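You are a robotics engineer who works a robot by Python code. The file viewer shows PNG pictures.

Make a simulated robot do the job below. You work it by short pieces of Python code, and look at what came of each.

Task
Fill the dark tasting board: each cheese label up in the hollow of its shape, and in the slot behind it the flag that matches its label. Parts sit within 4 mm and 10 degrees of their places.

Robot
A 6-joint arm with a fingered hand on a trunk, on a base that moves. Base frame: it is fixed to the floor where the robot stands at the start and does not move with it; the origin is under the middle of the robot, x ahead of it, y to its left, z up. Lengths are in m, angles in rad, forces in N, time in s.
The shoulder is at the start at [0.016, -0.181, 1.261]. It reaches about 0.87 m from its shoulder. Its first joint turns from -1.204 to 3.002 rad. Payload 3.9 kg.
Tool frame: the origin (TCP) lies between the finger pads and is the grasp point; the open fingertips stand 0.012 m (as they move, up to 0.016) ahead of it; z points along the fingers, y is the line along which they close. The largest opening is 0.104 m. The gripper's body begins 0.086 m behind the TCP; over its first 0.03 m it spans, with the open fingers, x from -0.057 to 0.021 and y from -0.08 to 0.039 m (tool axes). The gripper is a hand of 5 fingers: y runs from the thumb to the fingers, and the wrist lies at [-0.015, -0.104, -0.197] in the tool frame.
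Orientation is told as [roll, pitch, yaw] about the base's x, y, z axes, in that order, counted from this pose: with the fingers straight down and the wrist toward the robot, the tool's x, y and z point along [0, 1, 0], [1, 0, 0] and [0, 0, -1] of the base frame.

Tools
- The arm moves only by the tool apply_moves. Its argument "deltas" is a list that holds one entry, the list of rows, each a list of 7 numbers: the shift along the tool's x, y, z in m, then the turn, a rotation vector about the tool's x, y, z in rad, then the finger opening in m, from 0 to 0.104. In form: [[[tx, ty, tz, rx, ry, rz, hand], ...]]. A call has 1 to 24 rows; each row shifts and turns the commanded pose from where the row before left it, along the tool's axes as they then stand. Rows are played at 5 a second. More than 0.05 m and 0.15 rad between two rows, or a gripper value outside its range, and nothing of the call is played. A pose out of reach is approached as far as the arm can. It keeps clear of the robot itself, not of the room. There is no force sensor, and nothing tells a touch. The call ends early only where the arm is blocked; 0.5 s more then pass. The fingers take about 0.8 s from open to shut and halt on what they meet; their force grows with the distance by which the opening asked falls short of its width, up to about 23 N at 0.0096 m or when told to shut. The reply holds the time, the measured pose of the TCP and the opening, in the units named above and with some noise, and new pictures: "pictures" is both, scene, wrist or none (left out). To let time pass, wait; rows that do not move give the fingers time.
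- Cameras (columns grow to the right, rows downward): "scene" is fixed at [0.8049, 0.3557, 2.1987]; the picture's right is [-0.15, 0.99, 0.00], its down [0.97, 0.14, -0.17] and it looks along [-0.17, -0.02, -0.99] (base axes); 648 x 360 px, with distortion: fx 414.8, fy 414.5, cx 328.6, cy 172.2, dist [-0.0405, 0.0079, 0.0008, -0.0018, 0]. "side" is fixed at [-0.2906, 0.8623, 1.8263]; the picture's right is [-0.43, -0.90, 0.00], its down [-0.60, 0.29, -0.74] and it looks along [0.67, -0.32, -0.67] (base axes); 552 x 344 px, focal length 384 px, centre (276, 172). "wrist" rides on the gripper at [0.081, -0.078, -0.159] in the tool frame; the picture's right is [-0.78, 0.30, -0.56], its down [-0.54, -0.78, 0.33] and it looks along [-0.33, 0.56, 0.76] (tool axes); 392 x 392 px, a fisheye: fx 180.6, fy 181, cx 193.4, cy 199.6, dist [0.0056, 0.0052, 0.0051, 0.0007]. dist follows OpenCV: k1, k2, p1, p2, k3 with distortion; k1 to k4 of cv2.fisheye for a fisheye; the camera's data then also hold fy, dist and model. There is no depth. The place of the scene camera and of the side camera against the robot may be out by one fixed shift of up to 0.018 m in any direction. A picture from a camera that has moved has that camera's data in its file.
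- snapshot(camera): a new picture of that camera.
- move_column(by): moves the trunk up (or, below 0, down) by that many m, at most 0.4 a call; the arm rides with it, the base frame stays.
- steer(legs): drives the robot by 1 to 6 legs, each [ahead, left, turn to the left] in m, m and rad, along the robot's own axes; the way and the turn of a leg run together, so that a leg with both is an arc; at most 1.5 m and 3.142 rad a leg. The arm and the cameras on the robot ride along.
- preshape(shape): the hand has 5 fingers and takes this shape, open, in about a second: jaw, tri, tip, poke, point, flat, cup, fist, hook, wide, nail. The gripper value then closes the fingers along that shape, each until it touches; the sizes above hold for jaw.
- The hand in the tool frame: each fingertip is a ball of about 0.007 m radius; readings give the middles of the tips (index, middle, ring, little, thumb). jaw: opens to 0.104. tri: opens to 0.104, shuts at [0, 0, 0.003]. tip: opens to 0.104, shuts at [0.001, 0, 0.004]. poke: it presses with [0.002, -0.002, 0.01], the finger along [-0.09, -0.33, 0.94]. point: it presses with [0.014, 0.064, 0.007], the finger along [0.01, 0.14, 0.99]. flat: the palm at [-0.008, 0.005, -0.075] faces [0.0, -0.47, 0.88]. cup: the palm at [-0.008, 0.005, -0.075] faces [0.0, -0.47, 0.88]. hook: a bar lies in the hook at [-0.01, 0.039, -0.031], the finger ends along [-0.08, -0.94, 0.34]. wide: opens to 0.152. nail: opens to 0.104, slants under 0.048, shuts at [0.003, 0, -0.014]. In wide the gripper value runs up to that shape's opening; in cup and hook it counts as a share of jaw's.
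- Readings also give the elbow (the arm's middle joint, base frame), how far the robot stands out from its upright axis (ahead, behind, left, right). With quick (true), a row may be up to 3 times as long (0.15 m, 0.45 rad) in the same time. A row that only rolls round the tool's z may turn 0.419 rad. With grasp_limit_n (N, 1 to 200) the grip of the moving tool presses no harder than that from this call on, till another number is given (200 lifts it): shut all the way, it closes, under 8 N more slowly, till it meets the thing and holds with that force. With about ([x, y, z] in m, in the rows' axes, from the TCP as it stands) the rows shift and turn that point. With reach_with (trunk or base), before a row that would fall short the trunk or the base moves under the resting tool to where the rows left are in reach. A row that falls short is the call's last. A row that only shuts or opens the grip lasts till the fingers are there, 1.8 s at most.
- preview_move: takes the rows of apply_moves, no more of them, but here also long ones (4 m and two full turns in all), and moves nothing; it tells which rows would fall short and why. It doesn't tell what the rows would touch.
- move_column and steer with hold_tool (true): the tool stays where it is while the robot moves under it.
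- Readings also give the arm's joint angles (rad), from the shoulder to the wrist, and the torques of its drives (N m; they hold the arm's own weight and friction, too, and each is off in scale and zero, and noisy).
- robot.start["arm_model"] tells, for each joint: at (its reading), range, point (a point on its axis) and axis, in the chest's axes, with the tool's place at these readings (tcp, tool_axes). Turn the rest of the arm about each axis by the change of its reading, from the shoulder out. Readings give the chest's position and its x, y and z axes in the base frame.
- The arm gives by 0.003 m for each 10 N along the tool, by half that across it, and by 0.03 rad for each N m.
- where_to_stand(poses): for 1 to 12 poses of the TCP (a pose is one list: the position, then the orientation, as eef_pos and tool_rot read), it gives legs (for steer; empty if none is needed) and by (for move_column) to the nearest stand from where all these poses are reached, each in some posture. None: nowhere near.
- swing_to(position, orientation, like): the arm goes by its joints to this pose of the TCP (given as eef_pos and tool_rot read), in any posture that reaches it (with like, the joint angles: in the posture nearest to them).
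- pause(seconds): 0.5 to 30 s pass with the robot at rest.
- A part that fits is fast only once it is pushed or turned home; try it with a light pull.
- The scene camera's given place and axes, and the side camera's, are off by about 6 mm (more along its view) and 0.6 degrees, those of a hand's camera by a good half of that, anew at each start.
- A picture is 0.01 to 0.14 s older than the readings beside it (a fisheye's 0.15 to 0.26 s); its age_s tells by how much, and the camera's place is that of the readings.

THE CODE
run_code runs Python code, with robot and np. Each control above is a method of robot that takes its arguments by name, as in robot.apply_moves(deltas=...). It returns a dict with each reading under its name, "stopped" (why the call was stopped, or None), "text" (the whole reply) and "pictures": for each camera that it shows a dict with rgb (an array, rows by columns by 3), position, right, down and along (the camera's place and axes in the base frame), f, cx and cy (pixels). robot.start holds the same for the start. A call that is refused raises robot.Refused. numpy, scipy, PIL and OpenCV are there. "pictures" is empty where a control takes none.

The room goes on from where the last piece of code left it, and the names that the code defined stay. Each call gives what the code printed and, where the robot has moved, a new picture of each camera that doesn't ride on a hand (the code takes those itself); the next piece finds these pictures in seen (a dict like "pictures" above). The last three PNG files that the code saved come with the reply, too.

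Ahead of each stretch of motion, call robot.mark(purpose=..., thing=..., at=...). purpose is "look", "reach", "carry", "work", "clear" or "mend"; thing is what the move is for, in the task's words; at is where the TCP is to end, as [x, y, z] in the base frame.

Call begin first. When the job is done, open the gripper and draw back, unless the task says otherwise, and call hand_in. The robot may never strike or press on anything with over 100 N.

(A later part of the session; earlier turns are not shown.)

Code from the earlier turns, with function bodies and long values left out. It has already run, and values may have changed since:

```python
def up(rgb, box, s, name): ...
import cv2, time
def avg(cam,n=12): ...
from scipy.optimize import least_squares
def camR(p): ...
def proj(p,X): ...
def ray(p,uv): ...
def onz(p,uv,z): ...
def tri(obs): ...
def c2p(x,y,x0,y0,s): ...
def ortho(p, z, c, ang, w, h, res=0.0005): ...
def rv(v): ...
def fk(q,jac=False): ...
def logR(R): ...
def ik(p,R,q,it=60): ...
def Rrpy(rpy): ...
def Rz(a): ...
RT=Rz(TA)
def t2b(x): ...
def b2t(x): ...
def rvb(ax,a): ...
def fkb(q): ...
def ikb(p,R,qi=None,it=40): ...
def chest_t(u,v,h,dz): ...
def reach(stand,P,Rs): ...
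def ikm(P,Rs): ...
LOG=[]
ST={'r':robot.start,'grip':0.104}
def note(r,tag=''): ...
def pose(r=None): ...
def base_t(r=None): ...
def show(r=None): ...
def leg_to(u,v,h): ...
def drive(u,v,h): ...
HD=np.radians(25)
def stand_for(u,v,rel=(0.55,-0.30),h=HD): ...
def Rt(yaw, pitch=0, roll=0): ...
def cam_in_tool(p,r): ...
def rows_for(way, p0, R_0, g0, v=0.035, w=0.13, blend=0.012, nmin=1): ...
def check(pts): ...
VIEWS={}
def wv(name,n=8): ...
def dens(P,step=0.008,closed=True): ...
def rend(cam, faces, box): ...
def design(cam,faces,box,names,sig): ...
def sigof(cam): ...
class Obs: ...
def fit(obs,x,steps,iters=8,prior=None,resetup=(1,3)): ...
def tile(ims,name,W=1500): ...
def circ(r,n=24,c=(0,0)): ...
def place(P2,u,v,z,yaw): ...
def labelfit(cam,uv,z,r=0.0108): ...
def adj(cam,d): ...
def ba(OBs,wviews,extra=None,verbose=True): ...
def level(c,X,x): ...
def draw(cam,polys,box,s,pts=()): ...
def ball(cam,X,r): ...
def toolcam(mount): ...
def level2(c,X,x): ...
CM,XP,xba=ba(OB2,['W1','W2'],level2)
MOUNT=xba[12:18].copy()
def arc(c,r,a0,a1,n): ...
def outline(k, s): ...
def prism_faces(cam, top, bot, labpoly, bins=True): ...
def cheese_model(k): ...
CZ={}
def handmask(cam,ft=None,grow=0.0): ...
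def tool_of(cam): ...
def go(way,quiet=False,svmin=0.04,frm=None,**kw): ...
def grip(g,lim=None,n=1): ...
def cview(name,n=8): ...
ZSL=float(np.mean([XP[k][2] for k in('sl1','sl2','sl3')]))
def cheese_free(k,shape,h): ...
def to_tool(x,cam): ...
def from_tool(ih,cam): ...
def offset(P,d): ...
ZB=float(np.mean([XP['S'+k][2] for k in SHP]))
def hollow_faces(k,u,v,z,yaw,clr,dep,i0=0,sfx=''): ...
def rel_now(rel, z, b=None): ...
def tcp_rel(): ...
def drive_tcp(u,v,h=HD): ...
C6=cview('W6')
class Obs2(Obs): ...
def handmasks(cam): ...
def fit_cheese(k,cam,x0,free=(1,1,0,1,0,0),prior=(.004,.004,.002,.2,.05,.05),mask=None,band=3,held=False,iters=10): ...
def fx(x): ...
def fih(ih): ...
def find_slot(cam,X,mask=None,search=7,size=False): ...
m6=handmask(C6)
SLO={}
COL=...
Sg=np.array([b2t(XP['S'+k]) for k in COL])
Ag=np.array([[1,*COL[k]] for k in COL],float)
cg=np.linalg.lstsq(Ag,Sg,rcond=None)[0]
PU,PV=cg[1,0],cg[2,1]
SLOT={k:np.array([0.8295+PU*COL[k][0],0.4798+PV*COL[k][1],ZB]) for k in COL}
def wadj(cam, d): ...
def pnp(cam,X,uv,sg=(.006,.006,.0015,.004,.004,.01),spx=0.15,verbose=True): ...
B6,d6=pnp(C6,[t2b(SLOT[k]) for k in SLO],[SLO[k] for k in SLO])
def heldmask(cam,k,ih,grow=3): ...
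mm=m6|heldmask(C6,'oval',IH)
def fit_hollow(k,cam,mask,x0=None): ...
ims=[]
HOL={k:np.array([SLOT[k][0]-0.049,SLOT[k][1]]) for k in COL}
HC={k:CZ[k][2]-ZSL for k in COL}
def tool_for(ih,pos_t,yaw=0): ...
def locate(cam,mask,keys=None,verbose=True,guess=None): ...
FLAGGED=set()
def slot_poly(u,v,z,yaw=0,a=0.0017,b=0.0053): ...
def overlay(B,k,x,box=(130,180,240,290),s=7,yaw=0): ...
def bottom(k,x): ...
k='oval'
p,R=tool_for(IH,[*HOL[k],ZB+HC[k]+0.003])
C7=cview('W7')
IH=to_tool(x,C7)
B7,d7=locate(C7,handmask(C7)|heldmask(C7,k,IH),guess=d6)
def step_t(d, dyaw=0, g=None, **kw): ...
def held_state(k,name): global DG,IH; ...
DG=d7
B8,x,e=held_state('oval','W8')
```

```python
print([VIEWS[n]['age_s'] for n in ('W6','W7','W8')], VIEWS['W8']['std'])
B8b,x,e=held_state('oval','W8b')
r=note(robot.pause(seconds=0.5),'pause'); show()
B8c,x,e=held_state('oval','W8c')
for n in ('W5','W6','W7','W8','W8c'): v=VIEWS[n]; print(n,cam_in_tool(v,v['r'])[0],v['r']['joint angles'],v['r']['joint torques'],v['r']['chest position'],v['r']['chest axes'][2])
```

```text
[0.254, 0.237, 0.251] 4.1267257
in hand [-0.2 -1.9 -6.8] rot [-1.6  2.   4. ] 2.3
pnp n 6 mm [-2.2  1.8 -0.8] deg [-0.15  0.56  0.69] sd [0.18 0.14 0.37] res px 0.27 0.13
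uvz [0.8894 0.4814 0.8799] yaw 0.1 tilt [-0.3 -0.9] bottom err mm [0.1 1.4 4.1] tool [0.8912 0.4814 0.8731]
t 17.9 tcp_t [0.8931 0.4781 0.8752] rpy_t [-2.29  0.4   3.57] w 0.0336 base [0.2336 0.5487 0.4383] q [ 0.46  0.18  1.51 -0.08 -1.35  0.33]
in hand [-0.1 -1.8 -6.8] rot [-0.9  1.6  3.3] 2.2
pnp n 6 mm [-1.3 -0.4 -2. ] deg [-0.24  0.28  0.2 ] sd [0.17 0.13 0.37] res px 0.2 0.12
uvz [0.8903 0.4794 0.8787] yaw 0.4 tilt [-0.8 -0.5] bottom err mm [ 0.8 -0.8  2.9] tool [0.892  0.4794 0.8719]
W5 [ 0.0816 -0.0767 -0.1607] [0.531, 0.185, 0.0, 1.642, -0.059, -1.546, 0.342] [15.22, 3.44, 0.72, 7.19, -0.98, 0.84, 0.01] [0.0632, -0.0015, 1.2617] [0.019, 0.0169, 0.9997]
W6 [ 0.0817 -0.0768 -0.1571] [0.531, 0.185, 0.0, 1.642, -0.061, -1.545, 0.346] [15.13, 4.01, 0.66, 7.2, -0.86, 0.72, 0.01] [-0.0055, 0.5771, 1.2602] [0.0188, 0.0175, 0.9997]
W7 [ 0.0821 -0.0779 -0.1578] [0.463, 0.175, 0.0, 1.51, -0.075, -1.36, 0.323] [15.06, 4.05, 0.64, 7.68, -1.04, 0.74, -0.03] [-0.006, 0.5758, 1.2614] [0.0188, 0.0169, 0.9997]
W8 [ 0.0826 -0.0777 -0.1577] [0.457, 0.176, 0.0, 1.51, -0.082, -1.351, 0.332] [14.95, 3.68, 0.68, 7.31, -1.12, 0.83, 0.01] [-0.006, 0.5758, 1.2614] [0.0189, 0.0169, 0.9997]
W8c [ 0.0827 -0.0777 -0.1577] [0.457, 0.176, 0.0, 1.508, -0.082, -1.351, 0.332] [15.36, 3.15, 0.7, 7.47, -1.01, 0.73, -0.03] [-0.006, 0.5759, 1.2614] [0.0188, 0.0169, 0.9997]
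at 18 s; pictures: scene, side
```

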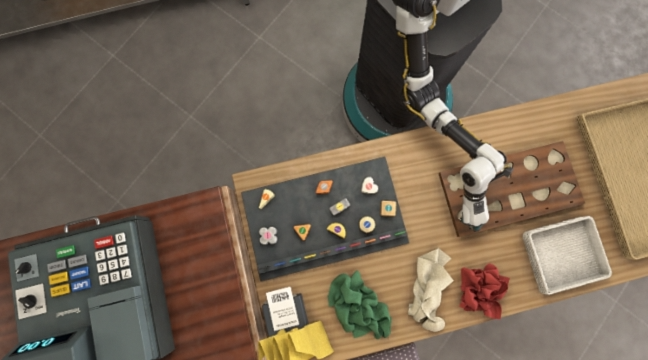

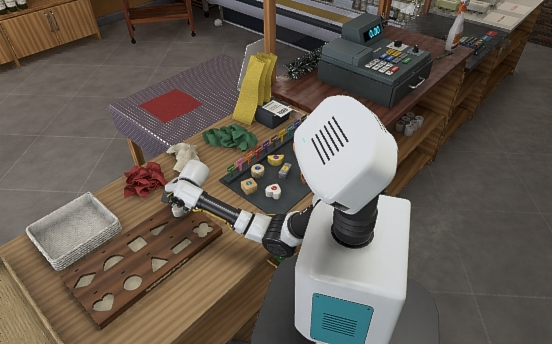

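```python
def go(way,quiet=False,svmin=0.04,frm=None,settle=2,**kw):
    extra={k:kw.pop(k) for k in list(kw) if k in('grasp_limit_n',)}
    p0,R_0=frm or pose()
    rows,pts=rows_for(way,p0,R_0,ST['grip'],**kw)
    c=check(pts)
    if c[0]>1e-3 or c[1]<svmin: raise Exception(f'path not safe {c}')
    rows+=[[0.]*6+[rows[-1][6]]]*settle
    for i in range(0,len(rows),24):
        r=note(robot.apply_moves(deltas=[rows[i:i+24]],**extra),'go')
        if r['stopped']: break
    ST['grip']=rows[-1][6]
    if not quiet: show()
    return r
def drive(u,v,h,settle=True):
    r=note(robot.steer(legs=[leg_to(u,v,h)]),'steer')
    if settle and not r['stopped']: r=note(robot.pause(seconds=0.5),'pause')
    show(); return r
p,R=pose()
go([(p+t2b([-0.0006,0.0006,-0.003]),R,0.0,0.005),(p+t2b([-0.0006,0.0006,-0.011]),R,0.0,0.005)])
print(ST['r']['joint torques'])
B9,x,e=held_state('oval','W9')
tile([overlay(B9,k,x),draw(B9,[],(130,180,240,290),7)],'a.png',1600)
```

```text
t 19.1 tcp_t [0.8927 0.4791 0.8649] rpy_t [-2.18  0.4   3.57] w 0.0332 base [0.2336 0.5487 0.4383] q [ 0.45  0.17  1.49 -0.09 -1.32  0.34]
[13.16, 2.31, 0.64, 6.62, -0.35, 0.24, -0.04]
in hand [-1.9 -1.1 -6.7] rot [-0.4  5.8  2.5] 1.8
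pnp n 6 mm [-1.4 -0.5 -2.1] deg [-0.25  0.18  0.  ] sd [0.16 0.12 0.36] res px 0.27 0.15
uvz [0.8909 0.4784 0.8685] yaw 1.1 tilt [3.3 0. ] bottom err mm [ 1.1  0.5 -7.3] tool [0.8919 0.4801 0.8616]
at 19 s; pictures: scene, side, a.png
```

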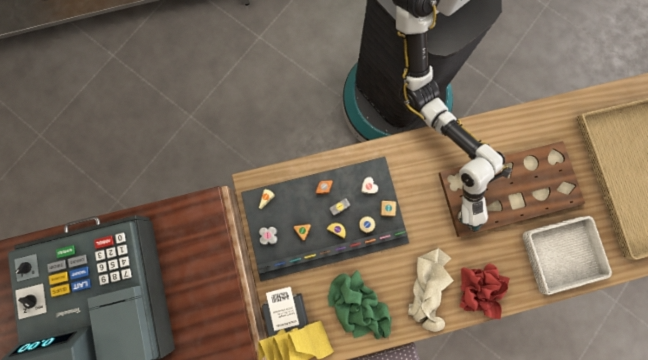

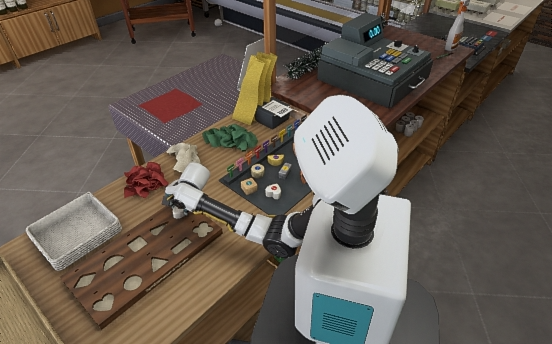

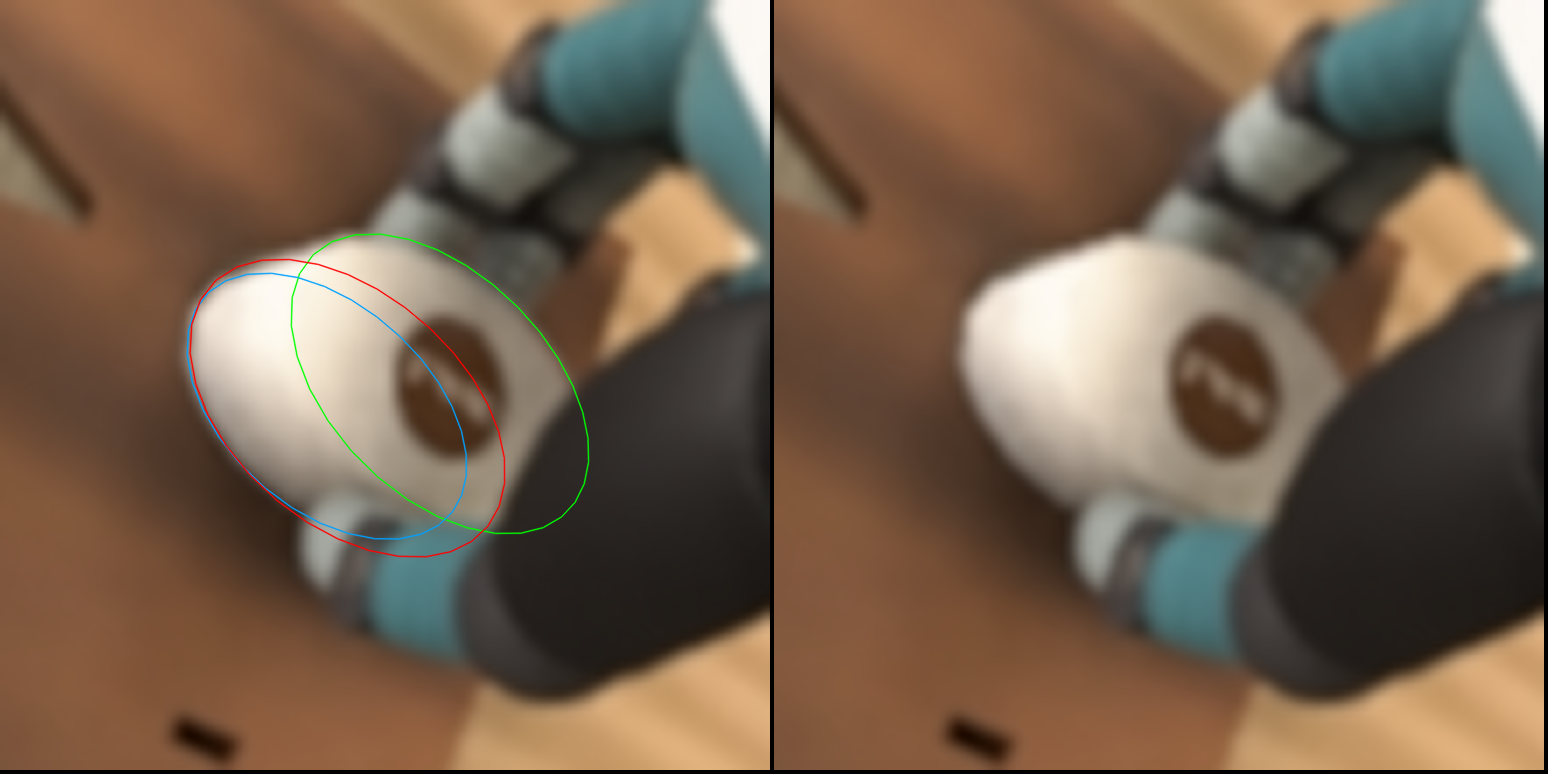

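```python
robot.mark(purpose='clear',thing='oval cheese',at=(pose()[0]+[0,0,0.07]).tolist())
grip(0.052)
p,R=pose()
go([(p+[0,0,0.03],R,0.054,0.025),(p+[0,0,0.07],Rt(0),0.06)])
def seated(k,name,show_=True):
    global DG
    C=cview(name); x0=np.array([*HOL[k],ZB-0.0075+HC[k],0,0,0]); g=wadj(C,DG)
    B,DG=locate(C,handmask(C)|heldmask(C,k,to_tool(x0,g)),guess=DG)
    x,sd,o=fit_placed(k,B,x0); print('seated',fx(x),'err mm',((x[:2]-HOL[k])*1000).round(1),'bottom',round((x[2]-HC[k]-ZB)*1000,1),'sd',sd[:3]*1000,round(float(o.rms),1))
    return B,x,o
def placed_model(k):
    o=outline(k,CZ[k][5:]); lb=circ(0.0108 if k!='wedge' else 0.0102,20); rim=dens(offset(o,0.002),0.012)
    def m(x,cam):
        R=RT@rv([x[4],x[5],0])@Rz(x[3]); c=t2b(x[:3]); f=lambda P,z:np.column_stack([P,np.full(len(P),z)])@R.T+c
        return [(place(rim,*HOL[k],ZB,0),{'gap':1})]+prism_faces(cam,f(o,0),f(o,-(x[2]-ZB+0.001)),f(lb,0))
    return m
def fit_placed(k,B,x0,mask=None):
    o=Obs2(B,placed_model(k),x0,band=3,mask=handmask(B) if mask is None else mask,rbf=('bg','top','side'),scale=8)
    st=np.array([.0004,.0004,.0006,0 if k=='round' else .015,0,0])
    x,sd=fit([o],x0,st,iters=10,prior=(.003,.003,.004,.1,.05,.05),resetup=(1,3,5)); return x,sd,o
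B10,x,o=seated('oval','W10')
tile([overlay(B10,k,x,box=(110,190,220,300)),o.vis(x,7)],'a.png',1600)
```

```text
grip 20.5 0.0522 [ 0.0094  0.033   0.0046 -0.0079  0.0326  0.0041 -0.0003 -0.0349  0.0025]
t 21.8 tcp_t [0.8911 0.4804 0.9336] rpy_t [ 0.17 -0.29  0.25] w 0.0597 base [0.2336 0.5487 0.4383] q [ 0.52  0.19  1.62 -0.07 -1.51  0.38]
pnp n 7 mm [ 0.9 -1.  -4.2] deg [-0.25  0.22  0.03] sd [0.36 0.28 0.43] res px 0.26 0.17
seated uvz [0.8896 0.4817 0.8684] yaw 1.6 tilt [0. 0.] err mm [-0.1  1.9] bottom -8.8 sd [0.0611 0.0663 0.1732] 2.2
at 22 s; pictures: scene, side, a.png
```

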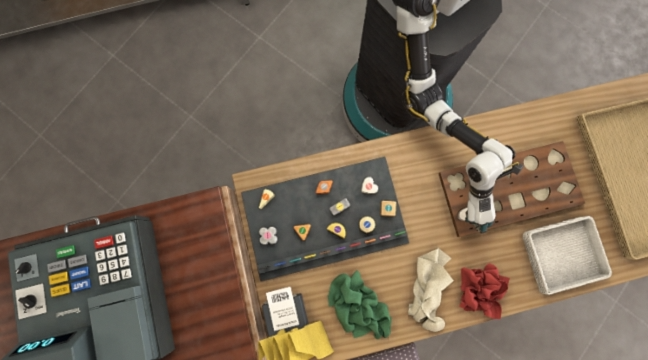

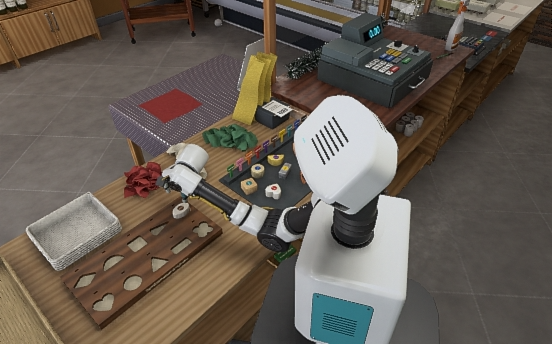

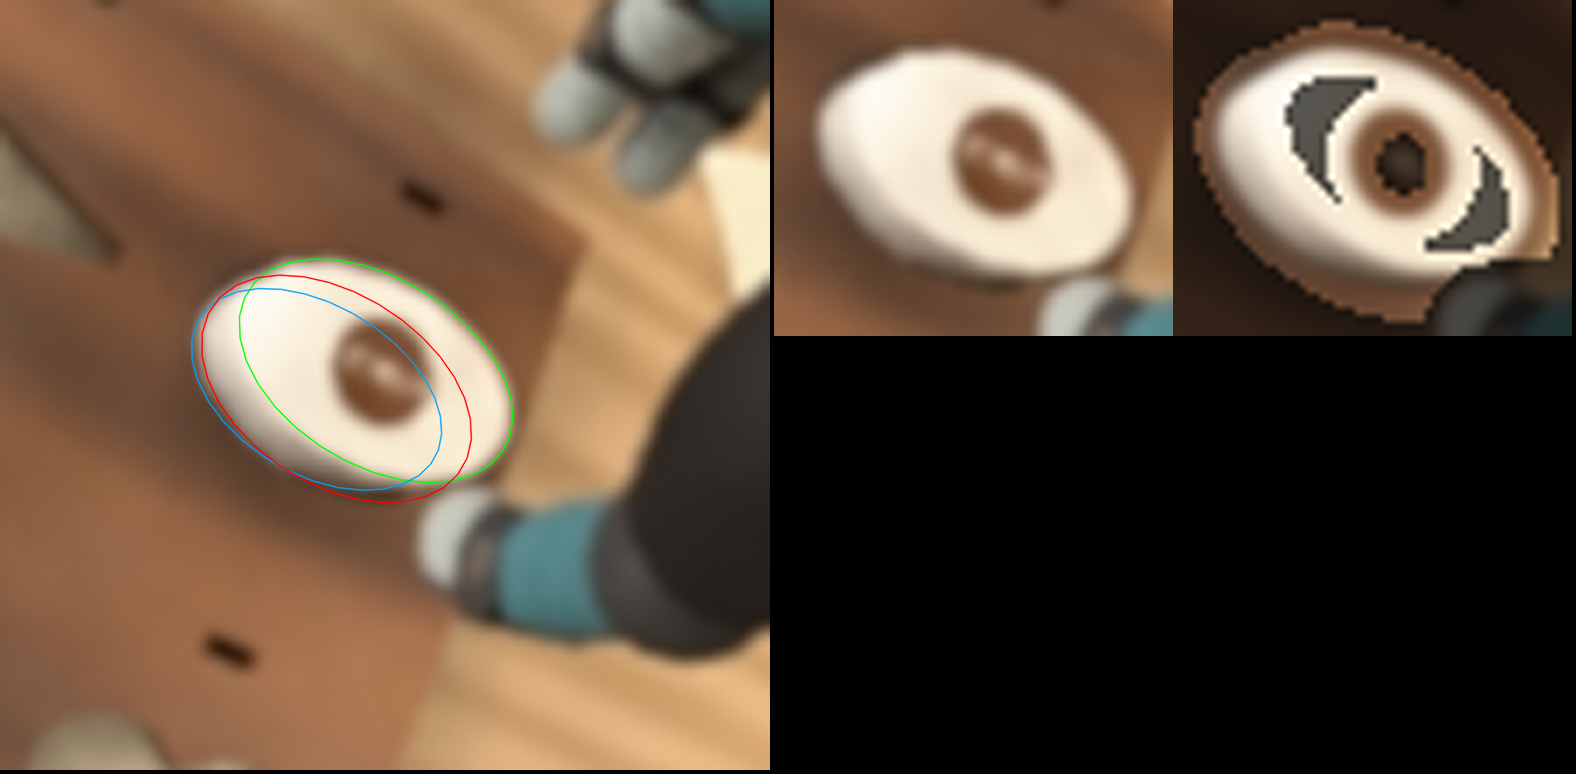

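```python
FK=['black','blue','teal','yellow','brown','purple','red','orange','pink','green']
def flag_faces(cam,c,R,g,L,text=True,tip=0):
    # c: middle of the head; R columns: face normal (away from the robot), left, up; g=(half width, half height, stem half width, half thickness); L: stem's end below c
    w,h,s,t=g
    o=[[w,h],[w,-h],[s,-h]]+([[s,-L+tip],[0.3*s,-L],[-0.3*s,-L],[-s,-L+tip]] if tip else [[s,-L],[-s,-L]])+[[-s,-h],[-w,-h],[-w,h]]; o=np.array(o)
    f=lambda P,a:c+np.column_stack([np.full(len(P),a),P])@R.T
    fr,bk=f(o,-t),f(o,t); F=[]; n=len(o)
    e=np.roll(o,-1,0)-o; N=np.column_stack([np.zeros(n),-e[:,1],e[:,0]])@R.T
    for i in range(n):
        j=(i+1)%n
        if (cam['position']-(fr[i]+fr[j])/2)@N[i]>0: F.append((dens([fr[i],fr[j],bk[j],bk[i]],0.015),{'etop' if i==n-1 else 'eside':1}))
    F.append((dens(fr,0.015),{'face':1}))
    if text: F.append((f(np.array([[w-.003,.0035],[w-.003,-.0035],[-w+.003,-.0035],[-w+.003,.0035]]),-t),{'text':1}))
    return F
ZR=float(np.mean([XP['B'+k][2] for k in FK])); print(ZR)
def rack_model(x,cam):  # u,v,z,yaw,tilt_u,tilt_v,g...
    return flag_faces(cam,t2b(x[:3]),RT@rv([x[4],x[5],0])@Rz(x[3]),x[6:10],x[2]-ZR)
res={}; ims=[]
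m2=handmask(CM['W2'])
for k in FK[:-1]:
    x=np.r_[b2t(XP['H'+k]),0,0,0,0.019,0.012,0.0045,0.0012]
    obs=[Obs2(CM['W2'],rack_model,x,band=2.5,pad=4,mask=m2,rbf=('bg',),sp=6,scale=10),Obs2(CM['D0'],rack_model,x,band=1.5,pad=3,rbf=('bg',),sp=4,scale=12)]
    if k not in('black','blue'): obs.append(Obs2(CM['W1'],rack_model,x,band=2,pad=4,rbf=('bg',),sp=5,scale=10))
    x,sd=fit(obs,x,[.0005,.0005,.0007,0,.015,0,.0005,.0006,.0004,.0004],iters=8,prior=[.001,.002,.002,1,.02,1,.003,.003,.002,.001]); res[k]=x
    print(k,x); ims.append(obs[0].vis(x,7))
tile(ims,'a.png')
```

```text
0.8435550192850837
black [ 0.8949 -0.1867  0.8864  0.     -0.0056  0.      0.0162  0.0102  0.004   0.001 ]
blue [ 0.8954 -0.14    0.8859  0.     -0.0013  0.      0.0165  0.0101  0.0043  0.0005]
teal [ 0.8953 -0.0921  0.8857  0.      0.0113  0.      0.0165  0.0087  0.0039  0.0015]
yellow [ 0.8955 -0.0438  0.8864  0.     -0.0005  0.      0.0163  0.0106  0.0043  0.0016]
brown [0.8943 0.0042 0.8868 0.     0.0029 0.     0.0169 0.01   0.0046 0.0007]
purple [ 0.8949  0.0518  0.8869  0.     -0.0008  0.      0.0169  0.0098  0.0035  0.0011]
red [0.8949 0.0994 0.8866 0.     0.0145 0.     0.0169 0.0096 0.0041 0.0009]
orange [0.8951 0.1475 0.8867 0.     0.0061 0.     0.0167 0.0095 0.0041 0.0005]
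pink [0.8943 0.1955 0.887  0.     0.0137 0.     0.0163 0.0103 0.0041 0.0009]
at 22 s; pictures: a.png
```

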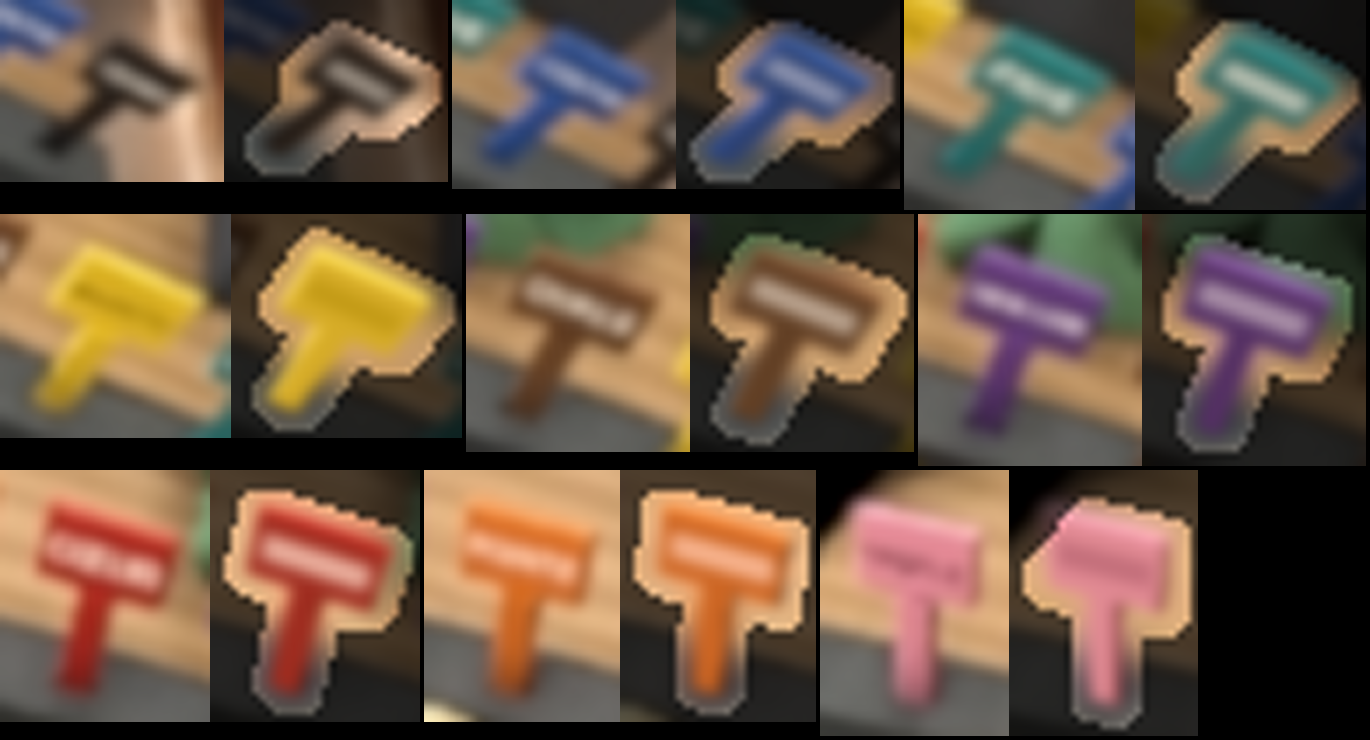

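```python
FG=np.array([0.0166,0.0099,0.0041,0.001])
FV=np.polyfit(np.arange(9),[res[k][1] for k in FK[:9]],1); print(FV)
FLG={k:np.array([0.895,np.polyval(FV,i),0.8866]) for i,k in enumerate(FK)}
ONSLATE=set(COL)-{'oval'}; INRACK=set(FK)
def visible(cam,X,mask,r):
    uv=proj(cam,X)[0]
    if not(r<uv[0]<391-r and r<uv[1]<391-r): return False
    return mask[int(uv[1])-r:int(uv[1])+r+1,int(uv[0])-r:int(uv[0])+r+1].mean()<0.03
def locate_slate(C,skip=(),mask=None,guess=None,verbose=True):
    m=handmask(C) if mask is None else mask; g=C if guess is None else wadj(C,guess)
    for rnd in range(2):
        X=[];UV=[];N=[]
        for k in sorted(ONSLATE-set(skip)):
            if np.linalg.norm(t2b(CZ[k][:3])-C['position'])<0.40 and visible(g,t2b(CZ[k][:3]),m,14):
                x,sd,o=fit_cheese(k,g,CZ[k][:4],free=(1,1,0,0,0,0),iters=5 if rnd==0 else 3,mask=m,prior=(.01,.01,1,1,1,1))
                if o.rms<5: X.append(t2b(CZ[k][:3])); UV.append(proj(g,t2b(x[:3]))[0]); N.append(k)
        if X: g,d=pnp(C,X,UV,spx=0.3,verbose=False)
        if rnd==0 and X: continue
        for k in sorted(INRACK-set(skip)):
            if np.linalg.norm(t2b(FLG[k])-C['position'])<0.36 and visible(g,t2b(FLG[k]),m,9):
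                x=np.r_[FLG[k],0,0,0,FG]; o=Obs2(g,rack_model,x,band=2.5,pad=4,mask=m,rbf=('bg',),sp=6,scale=10)
                x,sd=fit([o],x,[.0004,.0004,0,0,0,0,0,0,0,0],iters=5)
                if o.rms<8: X.append(t2b(FLG[k])); UV.append(proj(g,t2b(x[:3]))[0]); N.append('F'+k)
        g,d=pnp(C,X,UV,spx=0.3,verbose=verbose and rnd==1)
    g['lm']=dict(zip(N,UV)); g['lmres']={n:(proj(g,a)[0]-b).round(1).tolist() for n,a,b in zip(N,X,UV)}
    return g,d
robot.mark(purpose='reach',thing='square cheese',at=t2b([*CZ['square'][:2],CZ['square'][2]-0.007]).tolist())
drive_tcp(*CZ['square'][:2])
C=cview('Psquare'); t=time.time(); G,DS=locate_slate(C); print(G['lmres'],time.time()-t)
x,sd,o=fit_cheese('square',G,CZ['square'][:4]); print(fx(x),fx(np.r_[CZ['square'][:4],0,0]))
S1=avg('scene',4); D1=avg('side',4)
for c,n in((S1,'S0'),(D1,'D0')): c.update({a:CM[n][a] for a in('position','right','down','along')})
x0=np.array([*HOL['oval'],ZB-0.0075+HC['oval'],0,0,0]); obs=[Obs(c,placed_model('oval'),x0,band=2,pad=4) for c in(S1,D1)]+[Obs2(B10,placed_model('oval'),x0,band=3,mask=handmask(B10),rbf=('bg','top','side'),scale=8)]
xx,sd=fit(obs,x0,[.0005,.0005,.0006,.02,0,0]); print('oval',fx(xx),(xx[:2]-HOL['oval'])*1000,(xx[2]-HC['oval']-ZB)*1000)
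tile([draw(G,[],(0,100,330,392),3),o.vis(x,5)],'a.png',1600)
```

```text
[ 0.0478 -0.1874]
t 25.2 tcp_t [0.8101 0.2363 0.9346] rpy_t [ 0.17 -0.17  0.25] w 0.0597 base [0.152  0.3032 0.4333] q [ 0.52  0.19  1.62 -0.06 -1.51  0.38]
pnp n 4 mm [-1.9  0.9 -0.4] deg [-0.09  0.13  0.07] sd [0.57 0.58 0.96] res px 0.4 0.25
{'diamond': [0.3, 0.3], 'heart': [0.1, -0.4], 'rect': [-0.3, -0.0], 'square': [-0.1, 0.2]} 1.123089075088501
uvz [0.8092 0.236  0.8585] yaw -17.4 tilt [0. 0.] uvz [0.8088 0.2361 0.8585] yaw -17.9 tilt [0. 0.]
oval uvz [0.8905 0.4805 0.8652] yaw 2.2 tilt [0. 0.] [0.7409 0.7233] -11.912897395233157
at 25 s; pictures: scene, side, a.png
```

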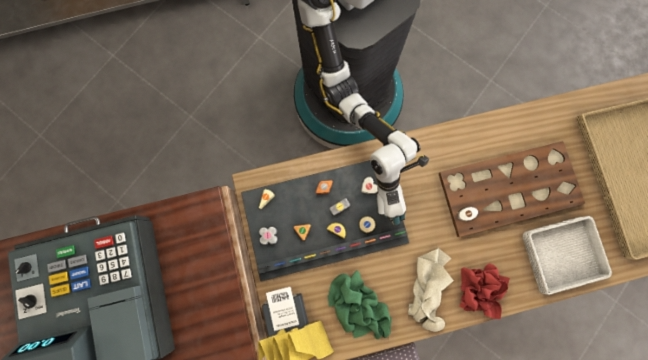

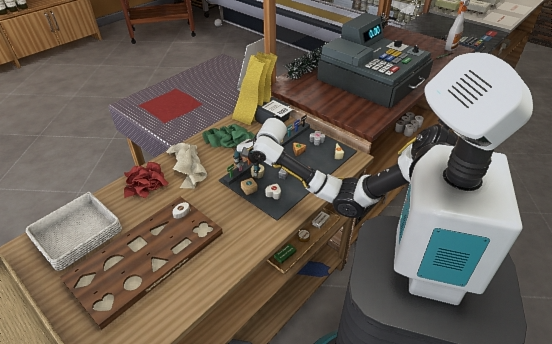

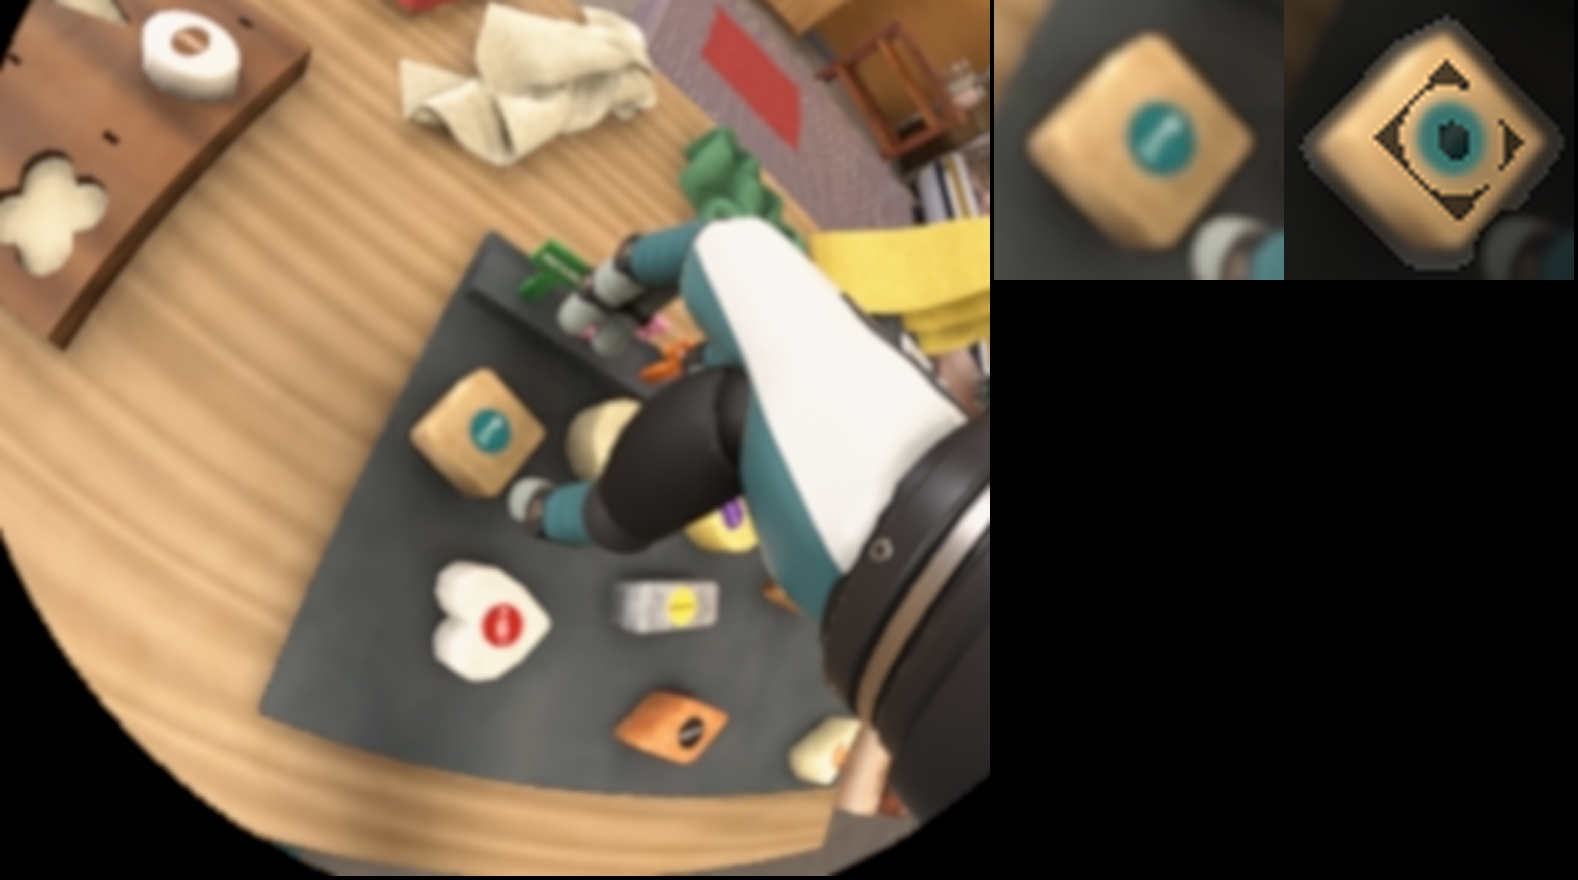

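```python
def pick(k,G,x,yaw,width,off=(0,0),lim=10,dz=0.007,pre=0.016):
    # yaw: tool yaw (deg, table frame); off: shift of the TCP along tool x,y
    global IH,DS
    Rg=Rt(yaw); tgt=t2b([x[0],x[1],x[2]-dz])+Rg@np.array([off[0],off[1],0])
    robot.mark(purpose='reach',thing=k+' cheese',at=tgt.tolist())
    go([(tgt+[0,0,0.035],Rg,width+pre),(tgt,Rg,width+pre-0.002,0.02)],frm=tool_of(G),settle=0)
    grip(0.0,lim)
    C=cview('G'+k); ih=to_tool(np.r_[x[:4],0,0],wadj(C,DS))
    G2,DS=locate_slate(C,skip=[k],mask=handmask(C)|heldmask(C,k,ih),guess=DS)
    x2,sd,o=fit_cheese(k,G2,x[:4],held=True); IH=to_tool(x2,G2); print('gripped',fx(x2),fih(IH),round(float(o.rms),1),'tool',b2t(tool_of(G2)[0]))
    x3,sd,o3=fit_cheese(k,G2,x2,held=True,free=(1,1,1,1,0,0),prior=(.004,.004,.004,.2,.05,.05)); print('  free z',fih(to_tool(x3,G2)),sd[:3]*1000)
    return G2,x2,o
def carry(k,yaw_obj=0,rel=(0.565,-0.335),h=HD,z=0.945):
    global IH,DG
    robot.mark(purpose='carry',thing=k+' cheese',at=t2b([*HOL[k],0.862]).tolist())
    p,R=pose(); pt,Rp=tool_for(IH,[*HOL[k],0.9],yaw_obj); b=base_t(); Rp=Rz(b[2]-h)@Rp
    go([(p+[0,0,0.05],R,0.0,0.025),(rel_now(rel,z),Rp,0.0)],settle=0)
    ONSLATE.discard(k)
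    drive_tcp(*b2t(pt)[:2],h)
    DG=np.array([-0.001,-0.001,-0.002,0,0,0])
    return held_state(k,'A'+k)
k='square'
G2,x2,o=pick(k,G,x,np.degrees(x[3]),0.044)
B,x,e=carry(k)
C=adj(VIEWS['A'+k],MOUNT); x3,sd,o3=fit_cheese(k,C,from_tool(IH,C),held=True,free=(1,1,1,1,1,1),prior=(.004,.004,.004,.2,.02,.02)); print('  free z',fih(to_tool(x3,C)),sd[:3]*1000)
tile([o.vis(x2,5),o3.vis(x3,5),overlay(B,k,x,box=(110,180,240,300),s=5)],'a.png',1600)
```

```text
t 26.8 tcp_t [0.8102 0.2346 0.8503] rpy_t [  0.34   0.11 -17.46] w 0.0586 base [0.152  0.3032 0.4333] q [ 0.47  0.11  1.38 -0.32 -1.34  0.72]
grip 28.4 0.0408 [ 0.0077  0.0269  0.0038 -0.009   0.0273  0.0042 -0.0006 -0.0301  0.0029]
pnp n 2 mm [-1.7 -1.   0.9] deg [-0.   -0.01 -0.07] sd [0.39 0.4  0.45] res px 0.04 0.03
gripped uvz [0.8094 0.2359 0.8585] yaw -17.2 tilt [0. 0.] in hand [ 0.5 -0.9 -7.6] rot [-0.1 -0.4 -0.5] 2.4 tool [0.8102 0.2352 0.8509]
  free z in hand [ 0.4 -0.9 -7.5] rot [-0.1 -0.4 -0.5] [0.1153 0.1722 0.2953]
t 30.3 tcp_t [0.8076 0.2374 0.9471] rpy_t [ 0.17  0.17 -0.67] w 0.0409 base [0.152  0.3032 0.4333] q [ 0.53  0.19  1.64 -0.07 -1.56  0.39]
t 33.2 tcp_t [0.8863 0.6589 0.946 ] rpy_t [ 0.17  0.23 -0.15] w 0.0402 base [0.2309 0.7223 0.4503] q [ 0.53  0.19  1.64 -0.07 -1.56  0.39]
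in hand [-0.1 -1.1 -7.6] rot [ 0.4  0.5 -0.2] 2.3
pnp n 7 mm [-1.6 -6.2 -2.1] deg [-0.21  0.27 -0.07] sd [0.4  0.29 0.25] res px 0.21 0.1
uvz [0.8843 0.6528 0.951 ] yaw -0.1 tilt [0.5 0.8] bottom err mm [-5.9 -2.3 75.2] tool [0.8854 0.653  0.9434]
  free z in hand [-2.2  1.  -3.4] rot [ 0.3  1.3 -0.9] [0.1881 0.1751 0.3572]
at 33 s; pictures: scene, side, a.png
```

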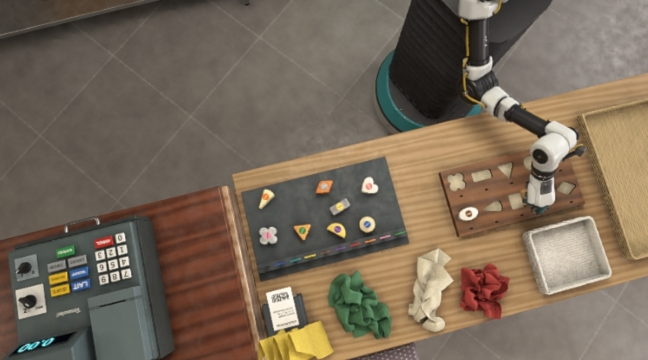

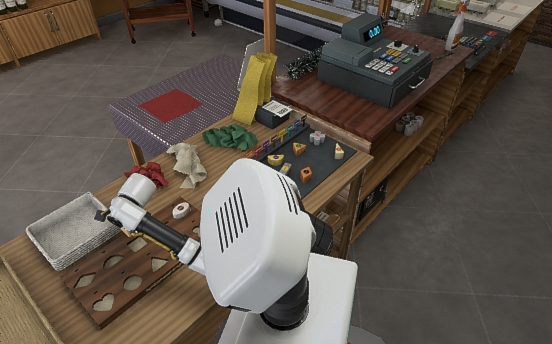

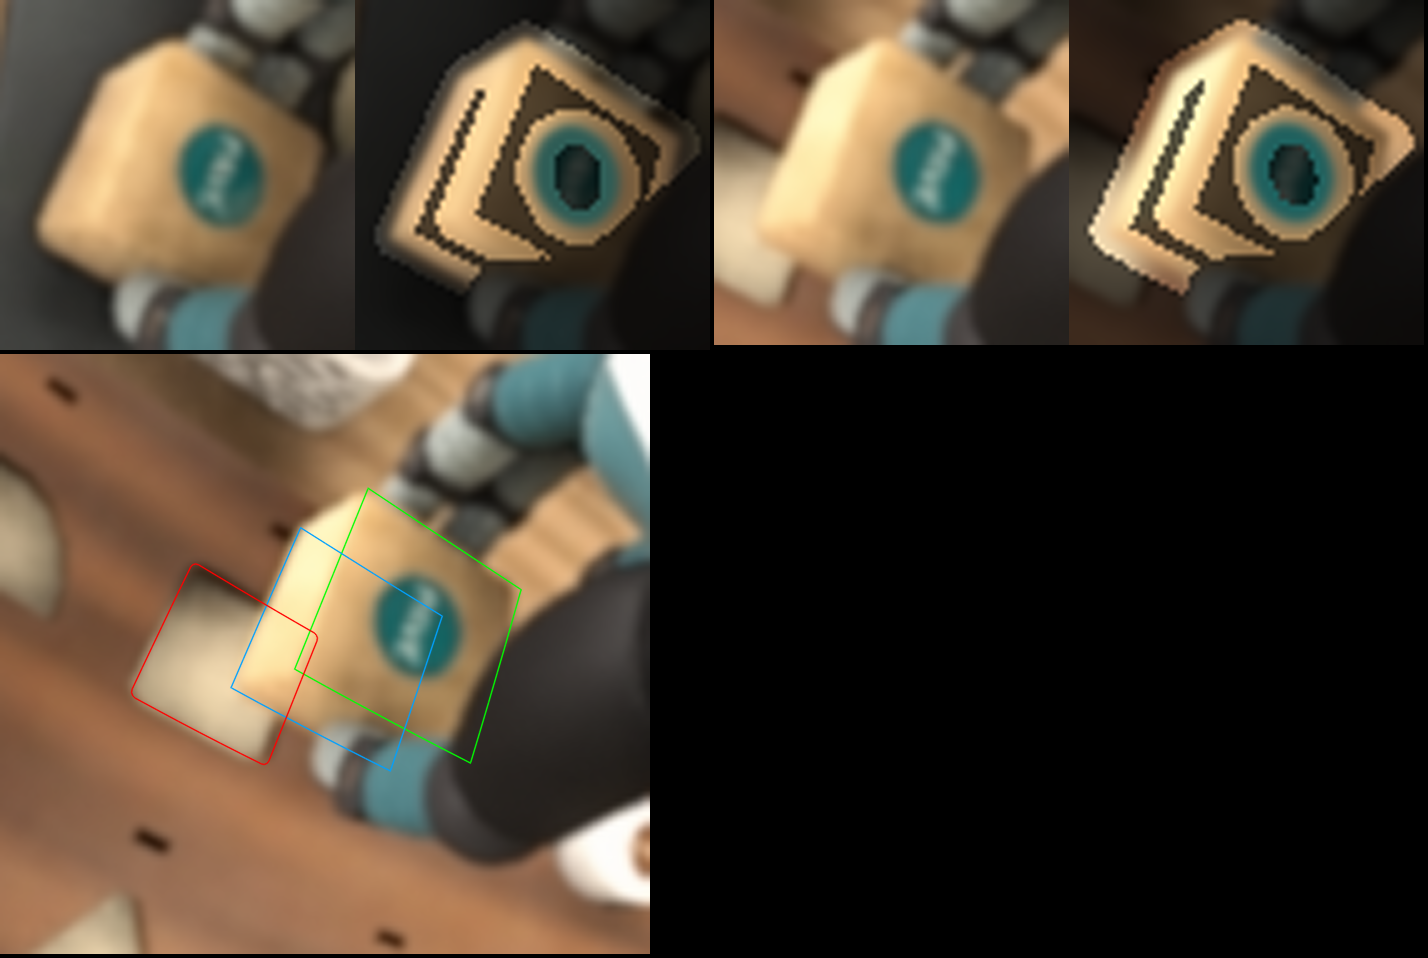

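```python
for gam in (1.0,1.6,2.2):
  for sg in (0.8,1.0,1.25):
    out=[]
    for n in('Gsquare','Asquare'):
        C=adj(VIEWS[n],MOUNT); C['rgb']=255*(C['rgb']/255)**gam
        x0=from_tool(IH,C); a,b=handmasks(C); o=Obs2(C,cheese_free(k,CZ[k][5:],CZ[k][4]),x0,band=3,mask=a,rbf=('bg','top','side'),extra=[b],scale=8,sig=sg)
        x3,sd=fit([o],x0,[.0004,.0004,.0006,.015,0,0],iters=8); out.append(((to_tool(x3,C)[0]*1000).round(1).tolist(),round(float(o.rms),2)))
    print(gam,sg,out)
def hover(k,B,gap=0.003,yaw=0):
    p,R=tool_for(IH,[*HOL[k],ZB+CZ[k][4]+gap],yaw)
    go([(p+[0,0,0.02],R,0.0),(p,R,0.0,0.015)],frm=tool_of(B),settle=1)
    return held_state(k,'H'+k)
B,x,e=hover(k,B)
tile([overlay(B,k,x)],'a.png',1600)
```

```text
1.0 0.8 [([0.7, -1.3, -8.4], 2.43), ([-1.5, 0.4, -4.7], 2.46)]
1.0 1.0 [([0.5, -1.1, -8.0], 2.32), ([-1.0, -0.3, -5.9], 2.25)]
1.0 1.25 [([0.8, -1.2, -8.3], 2.5), ([-0.4, -0.8, -7.0], 2.39)]
1.6 0.8 [([-0.1, -0.6, -6.6], 2.56), ([-1.3, 0.1, -5.1], 2.79)]
1.6 1.0 [([-0.0, -0.5, -6.7], 2.42), ([-1.4, 0.4, -4.7], 2.63)]
1.6 1.25 [([0.5, -0.9, -7.5], 2.54), ([-1.6, 0.9, -4.0], 2.82)]
2.2 0.8 [([-1.0, 0.3, -4.3], 2.33), ([-1.5, 0.2, -4.7], 2.93)]
2.2 1.0 [([-0.7, 0.3, -4.7], 2.34), ([-1.0, -0.1, -5.5], 2.86)]
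2.2 1.25 [([-1.0, 0.8, -4.0], 2.58), ([-1.1, 0.3, -5.0], 2.94)]
t 34.4 tcp_t [0.8924 0.6597 0.8738] rpy_t [-0.29 -0.74 -0.15] w 0.0405 base [0.2309 0.7223 0.4503] q [ 0.46  0.17  1.5  -0.11 -1.33  0.42]
in hand [-0.3 -1.1 -7.6] rot [ 0.1  1.3 -1.2] 2.3
pnp n 7 mm [-1.  -1.   2.4] deg [-0.34  0.46  0.07] sd [0.14 0.12 0.19] res px 0.26 0.1
uvz [0.8903 0.6594 0.8834] yaw 0.9 tilt [ 0.7 -0.2] bottom err mm [0.6 4.4 7.7] tool [0.8914 0.6597 0.8758]
at 34 s; pictures: scene, side, a.png
```

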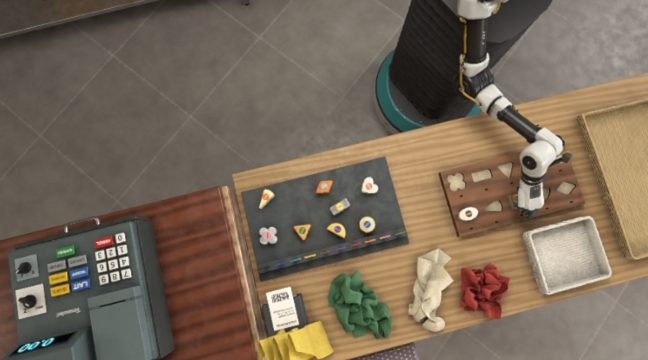

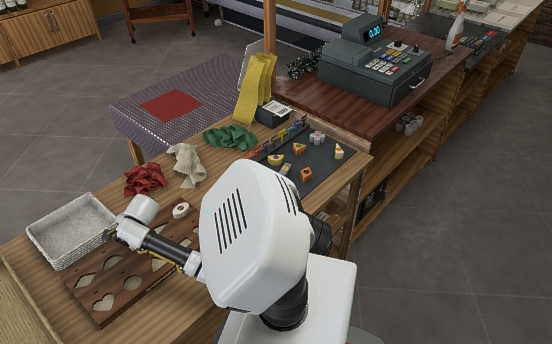

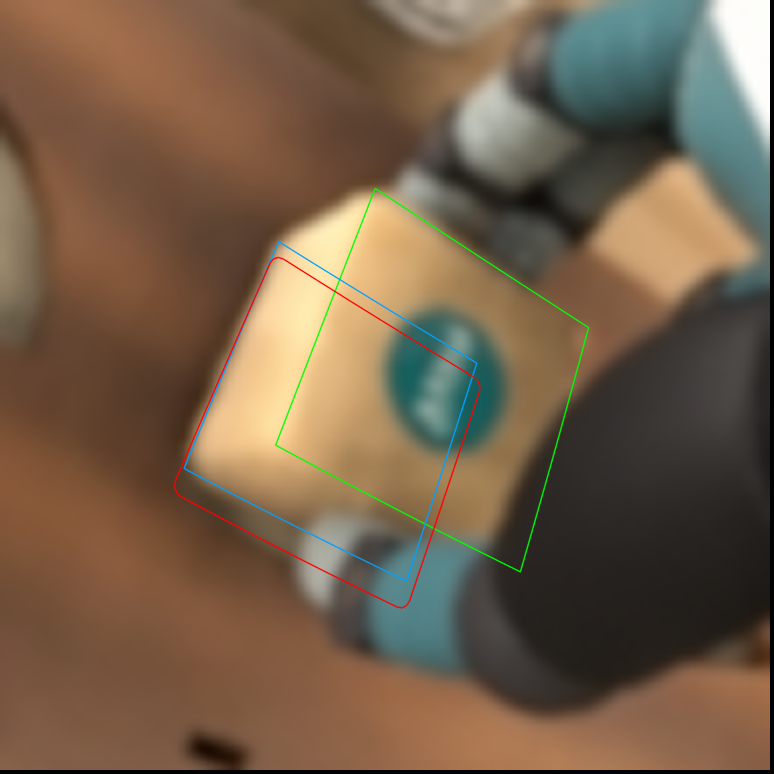

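```python
r=note(robot.pause(seconds=0.5),'pause')
B,x,e=held_state(k,'H2'+k)
for tag,r in LOG[-9:]: print(tag,r['time_s'],b2t(r['eef_pos']),r['tool_rot'],r['robot x, y, heading'],b2t(r['chest position']),r['chest axes'][2],r['joint angles'])
for n in ('Psquare','Gsquare','Asquare','Hsquare','H2square'): v=VIEWS[n]; print(n,cam_in_tool(v,v['r'])[0],v['age_s'],v['std'])
```

```text
in hand [-0.3 -1.2 -7.6] rot [ 1.   1.8 -0.6] 2.1
pnp n 7 mm [-0.5 -1.  -1.7] deg [-0.34  0.37  0.04] sd [0.13 0.12 0.18] res px 0.29 0.09
uvz [0.8906 0.6595 0.8795] yaw 0.4 tilt [1.2 0.7] bottom err mm [0.5 4.8 3.8] tool [0.8919 0.6597 0.8719]
steer 24.6 [0.809  0.2344 0.9344] [0.003, -0.005, 0.395] [0.0244, 0.3382, 0.826] [0.1335 0.292  1.261 ] [0.0189, 0.0164, 0.9997] [0.515, 0.195, 0.0, 1.618, -0.065, -1.508, 0.382]
pause 25.2 [0.8101 0.2363 0.9346] [0.003, -0.003, 0.397] [0.0244, 0.3383, 0.826] [0.1332 0.2925 1.2607] [0.0188, 0.0169, 0.9997] [0.515, 0.194, 0.0, 1.618, -0.065, -1.508, 0.382]
go 26.8 [0.8102 0.2346 0.8503] [0.006, 0.002, 0.088] [0.0244, 0.3383, 0.826] [0.1331 0.2928 1.2607] [0.0187, 0.017, 0.9997] [0.471, 0.108, 0.0, 1.384, -0.316, -1.337, 0.721]
grip 28.4 [0.8104 0.2345 0.8504] [0.006, 0.002, 0.088] [0.0244, 0.3383, 0.826] [0.1332 0.2927 1.2607] [0.0187, 0.017, 0.9997] [0.471, 0.11, 0.0, 1.384, -0.314, -1.337, 0.719]
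go 30.3 [0.8076 0.2374 0.9471] [0.003, 0.003, 0.381] [0.0244, 0.3383, 0.826] [0.1333 0.2926 1.2607] [0.0189, 0.017, 0.9997] [0.531, 0.192, 0.0, 1.642, -0.07, -1.555, 0.387]
steer 32.7 [0.8875 0.6594 0.9464] [0.001, 0.004, 0.39] [-0.0632, 0.7561, 0.843] [0.2138 0.714  1.2609] [0.0177, 0.0217, 0.9996] [0.525, 0.199, 0.0, 1.653, -0.065, -1.559, 0.391]
pause 33.2 [0.8863 0.6589 0.946 ] [0.003, 0.004, 0.39] [-0.0631, 0.7557, 0.843] [0.214  0.7079 1.262 ] [0.0187, 0.0176, 0.9997] [0.531, 0.19, 0.0, 1.641, -0.073, -1.557, 0.387]
go 34.4 [0.8924 0.6597 0.8738] [-0.005, -0.013, 0.39] [-0.0631, 0.7557, 0.843] [0.2131 0.7076 1.2609] [0.0187, 0.017, 0.9997] [0.456, 0.166, 0.0, 1.503, -0.113, -1.333, 0.417]
pause 34.9 [0.8922 0.6598 0.8739] [-0.005, -0.013, 0.39] [-0.0631, 0.7557, 0.843] [0.2131 0.7076 1.2609] [0.0187, 0.0171, 0.9997] [0.454, 0.166, 0.0, 1.503, -0.113, -1.333, 0.417]
Psquare [ 0.0825 -0.0782 -0.1577] 0.248 4.958118
Gsquare [ 0.0831 -0.077  -0.1587] 0.233 3.2523654
Asquare [ 0.0812 -0.0774 -0.1584] 0.237 4.871444
Hsquare [ 0.0821 -0.0776 -0.1587] 0.255 3.7878654
H2square [ 0.0821 -0.0775 -0.1587] 0.23 5.844327
at 35 s; pictures: scene, side
```

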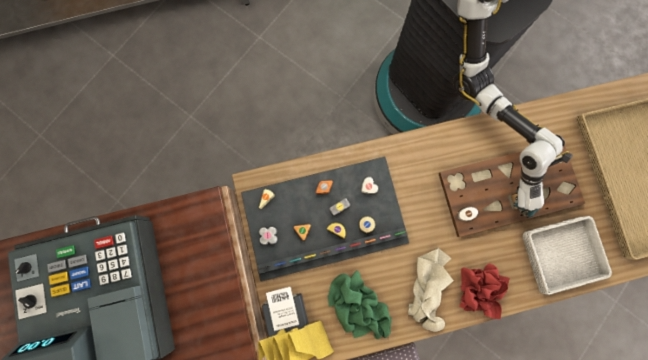

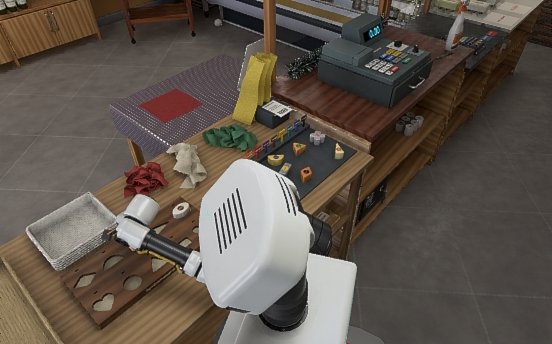

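```python
def rest(t=0.5): return note(robot.pause(seconds=t),'pause')
def insert(k,B,x,extra=0.0,yaw=0):
    p0,R_0=tool_of(B); zt=CZ[k][2]+0.0098-extra
    Rn=Rz(yaw-x[3] if k!='round' else 0)@R_0; bt=bottom(k,x); bl=R_0.T@(t2b(bt)-p0)
    f=lambda dz:t2b([*HOL[k],bt[2]+dz])-Rn@bl
    lat=np.linalg.norm(bt[:2]-HOL[k]); way=[(f(min(0,ZB+0.002-bt[2])),Rn,0.0,0.004)]
    if lat>0.0015: way.append((f(min(0,ZB+0.002-bt[2])-0.001),Rn,0.0,0.001))
    go(way+[(f(zt-x[2]),Rn,0.0,0.005)],frm=(p0,R_0),settle=3)
    print('torques',ST['r']['joint torques'])
    return held_state(k,'I'+k)
print(ST['r']['joint torques'])
B,x,e=insert(k,B,x)
tile([overlay(B,k,x),draw(B,[],(130,180,240,290),7)],'a.png',1600)
```

```text
[15.27, 3.62, 0.72, 7.55, -1.07, 0.73, -0.04]
t 36.6 tcp_t [0.8923 0.6562 0.8634] rpy_t [-0.29 -0.74 -0.15] w 0.0405 base [0.2309 0.7223 0.4503] q [ 0.44  0.17  1.49 -0.11 -1.3   0.42]
torques [15.26, 3.56, 0.69, 7.7, -1.07, 0.76, -0.03]
in hand [-0.3 -1.1 -7.6] rot [ 0.8  1.4 -1.2] 2.1
pnp n 6 mm [-0.5 -0.  -0.8] deg [-0.52  0.2  -0.11] sd [0.12 0.13 0.22] res px 0.26 0.14
uvz [0.89   0.6561 0.868 ] yaw 1.0 tilt [0.6 0.4] bottom err mm [ 0.1  1.  -7.8] tool [0.8912 0.6563 0.8604]
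at 37 s; pictures: scene, side, a.png
```

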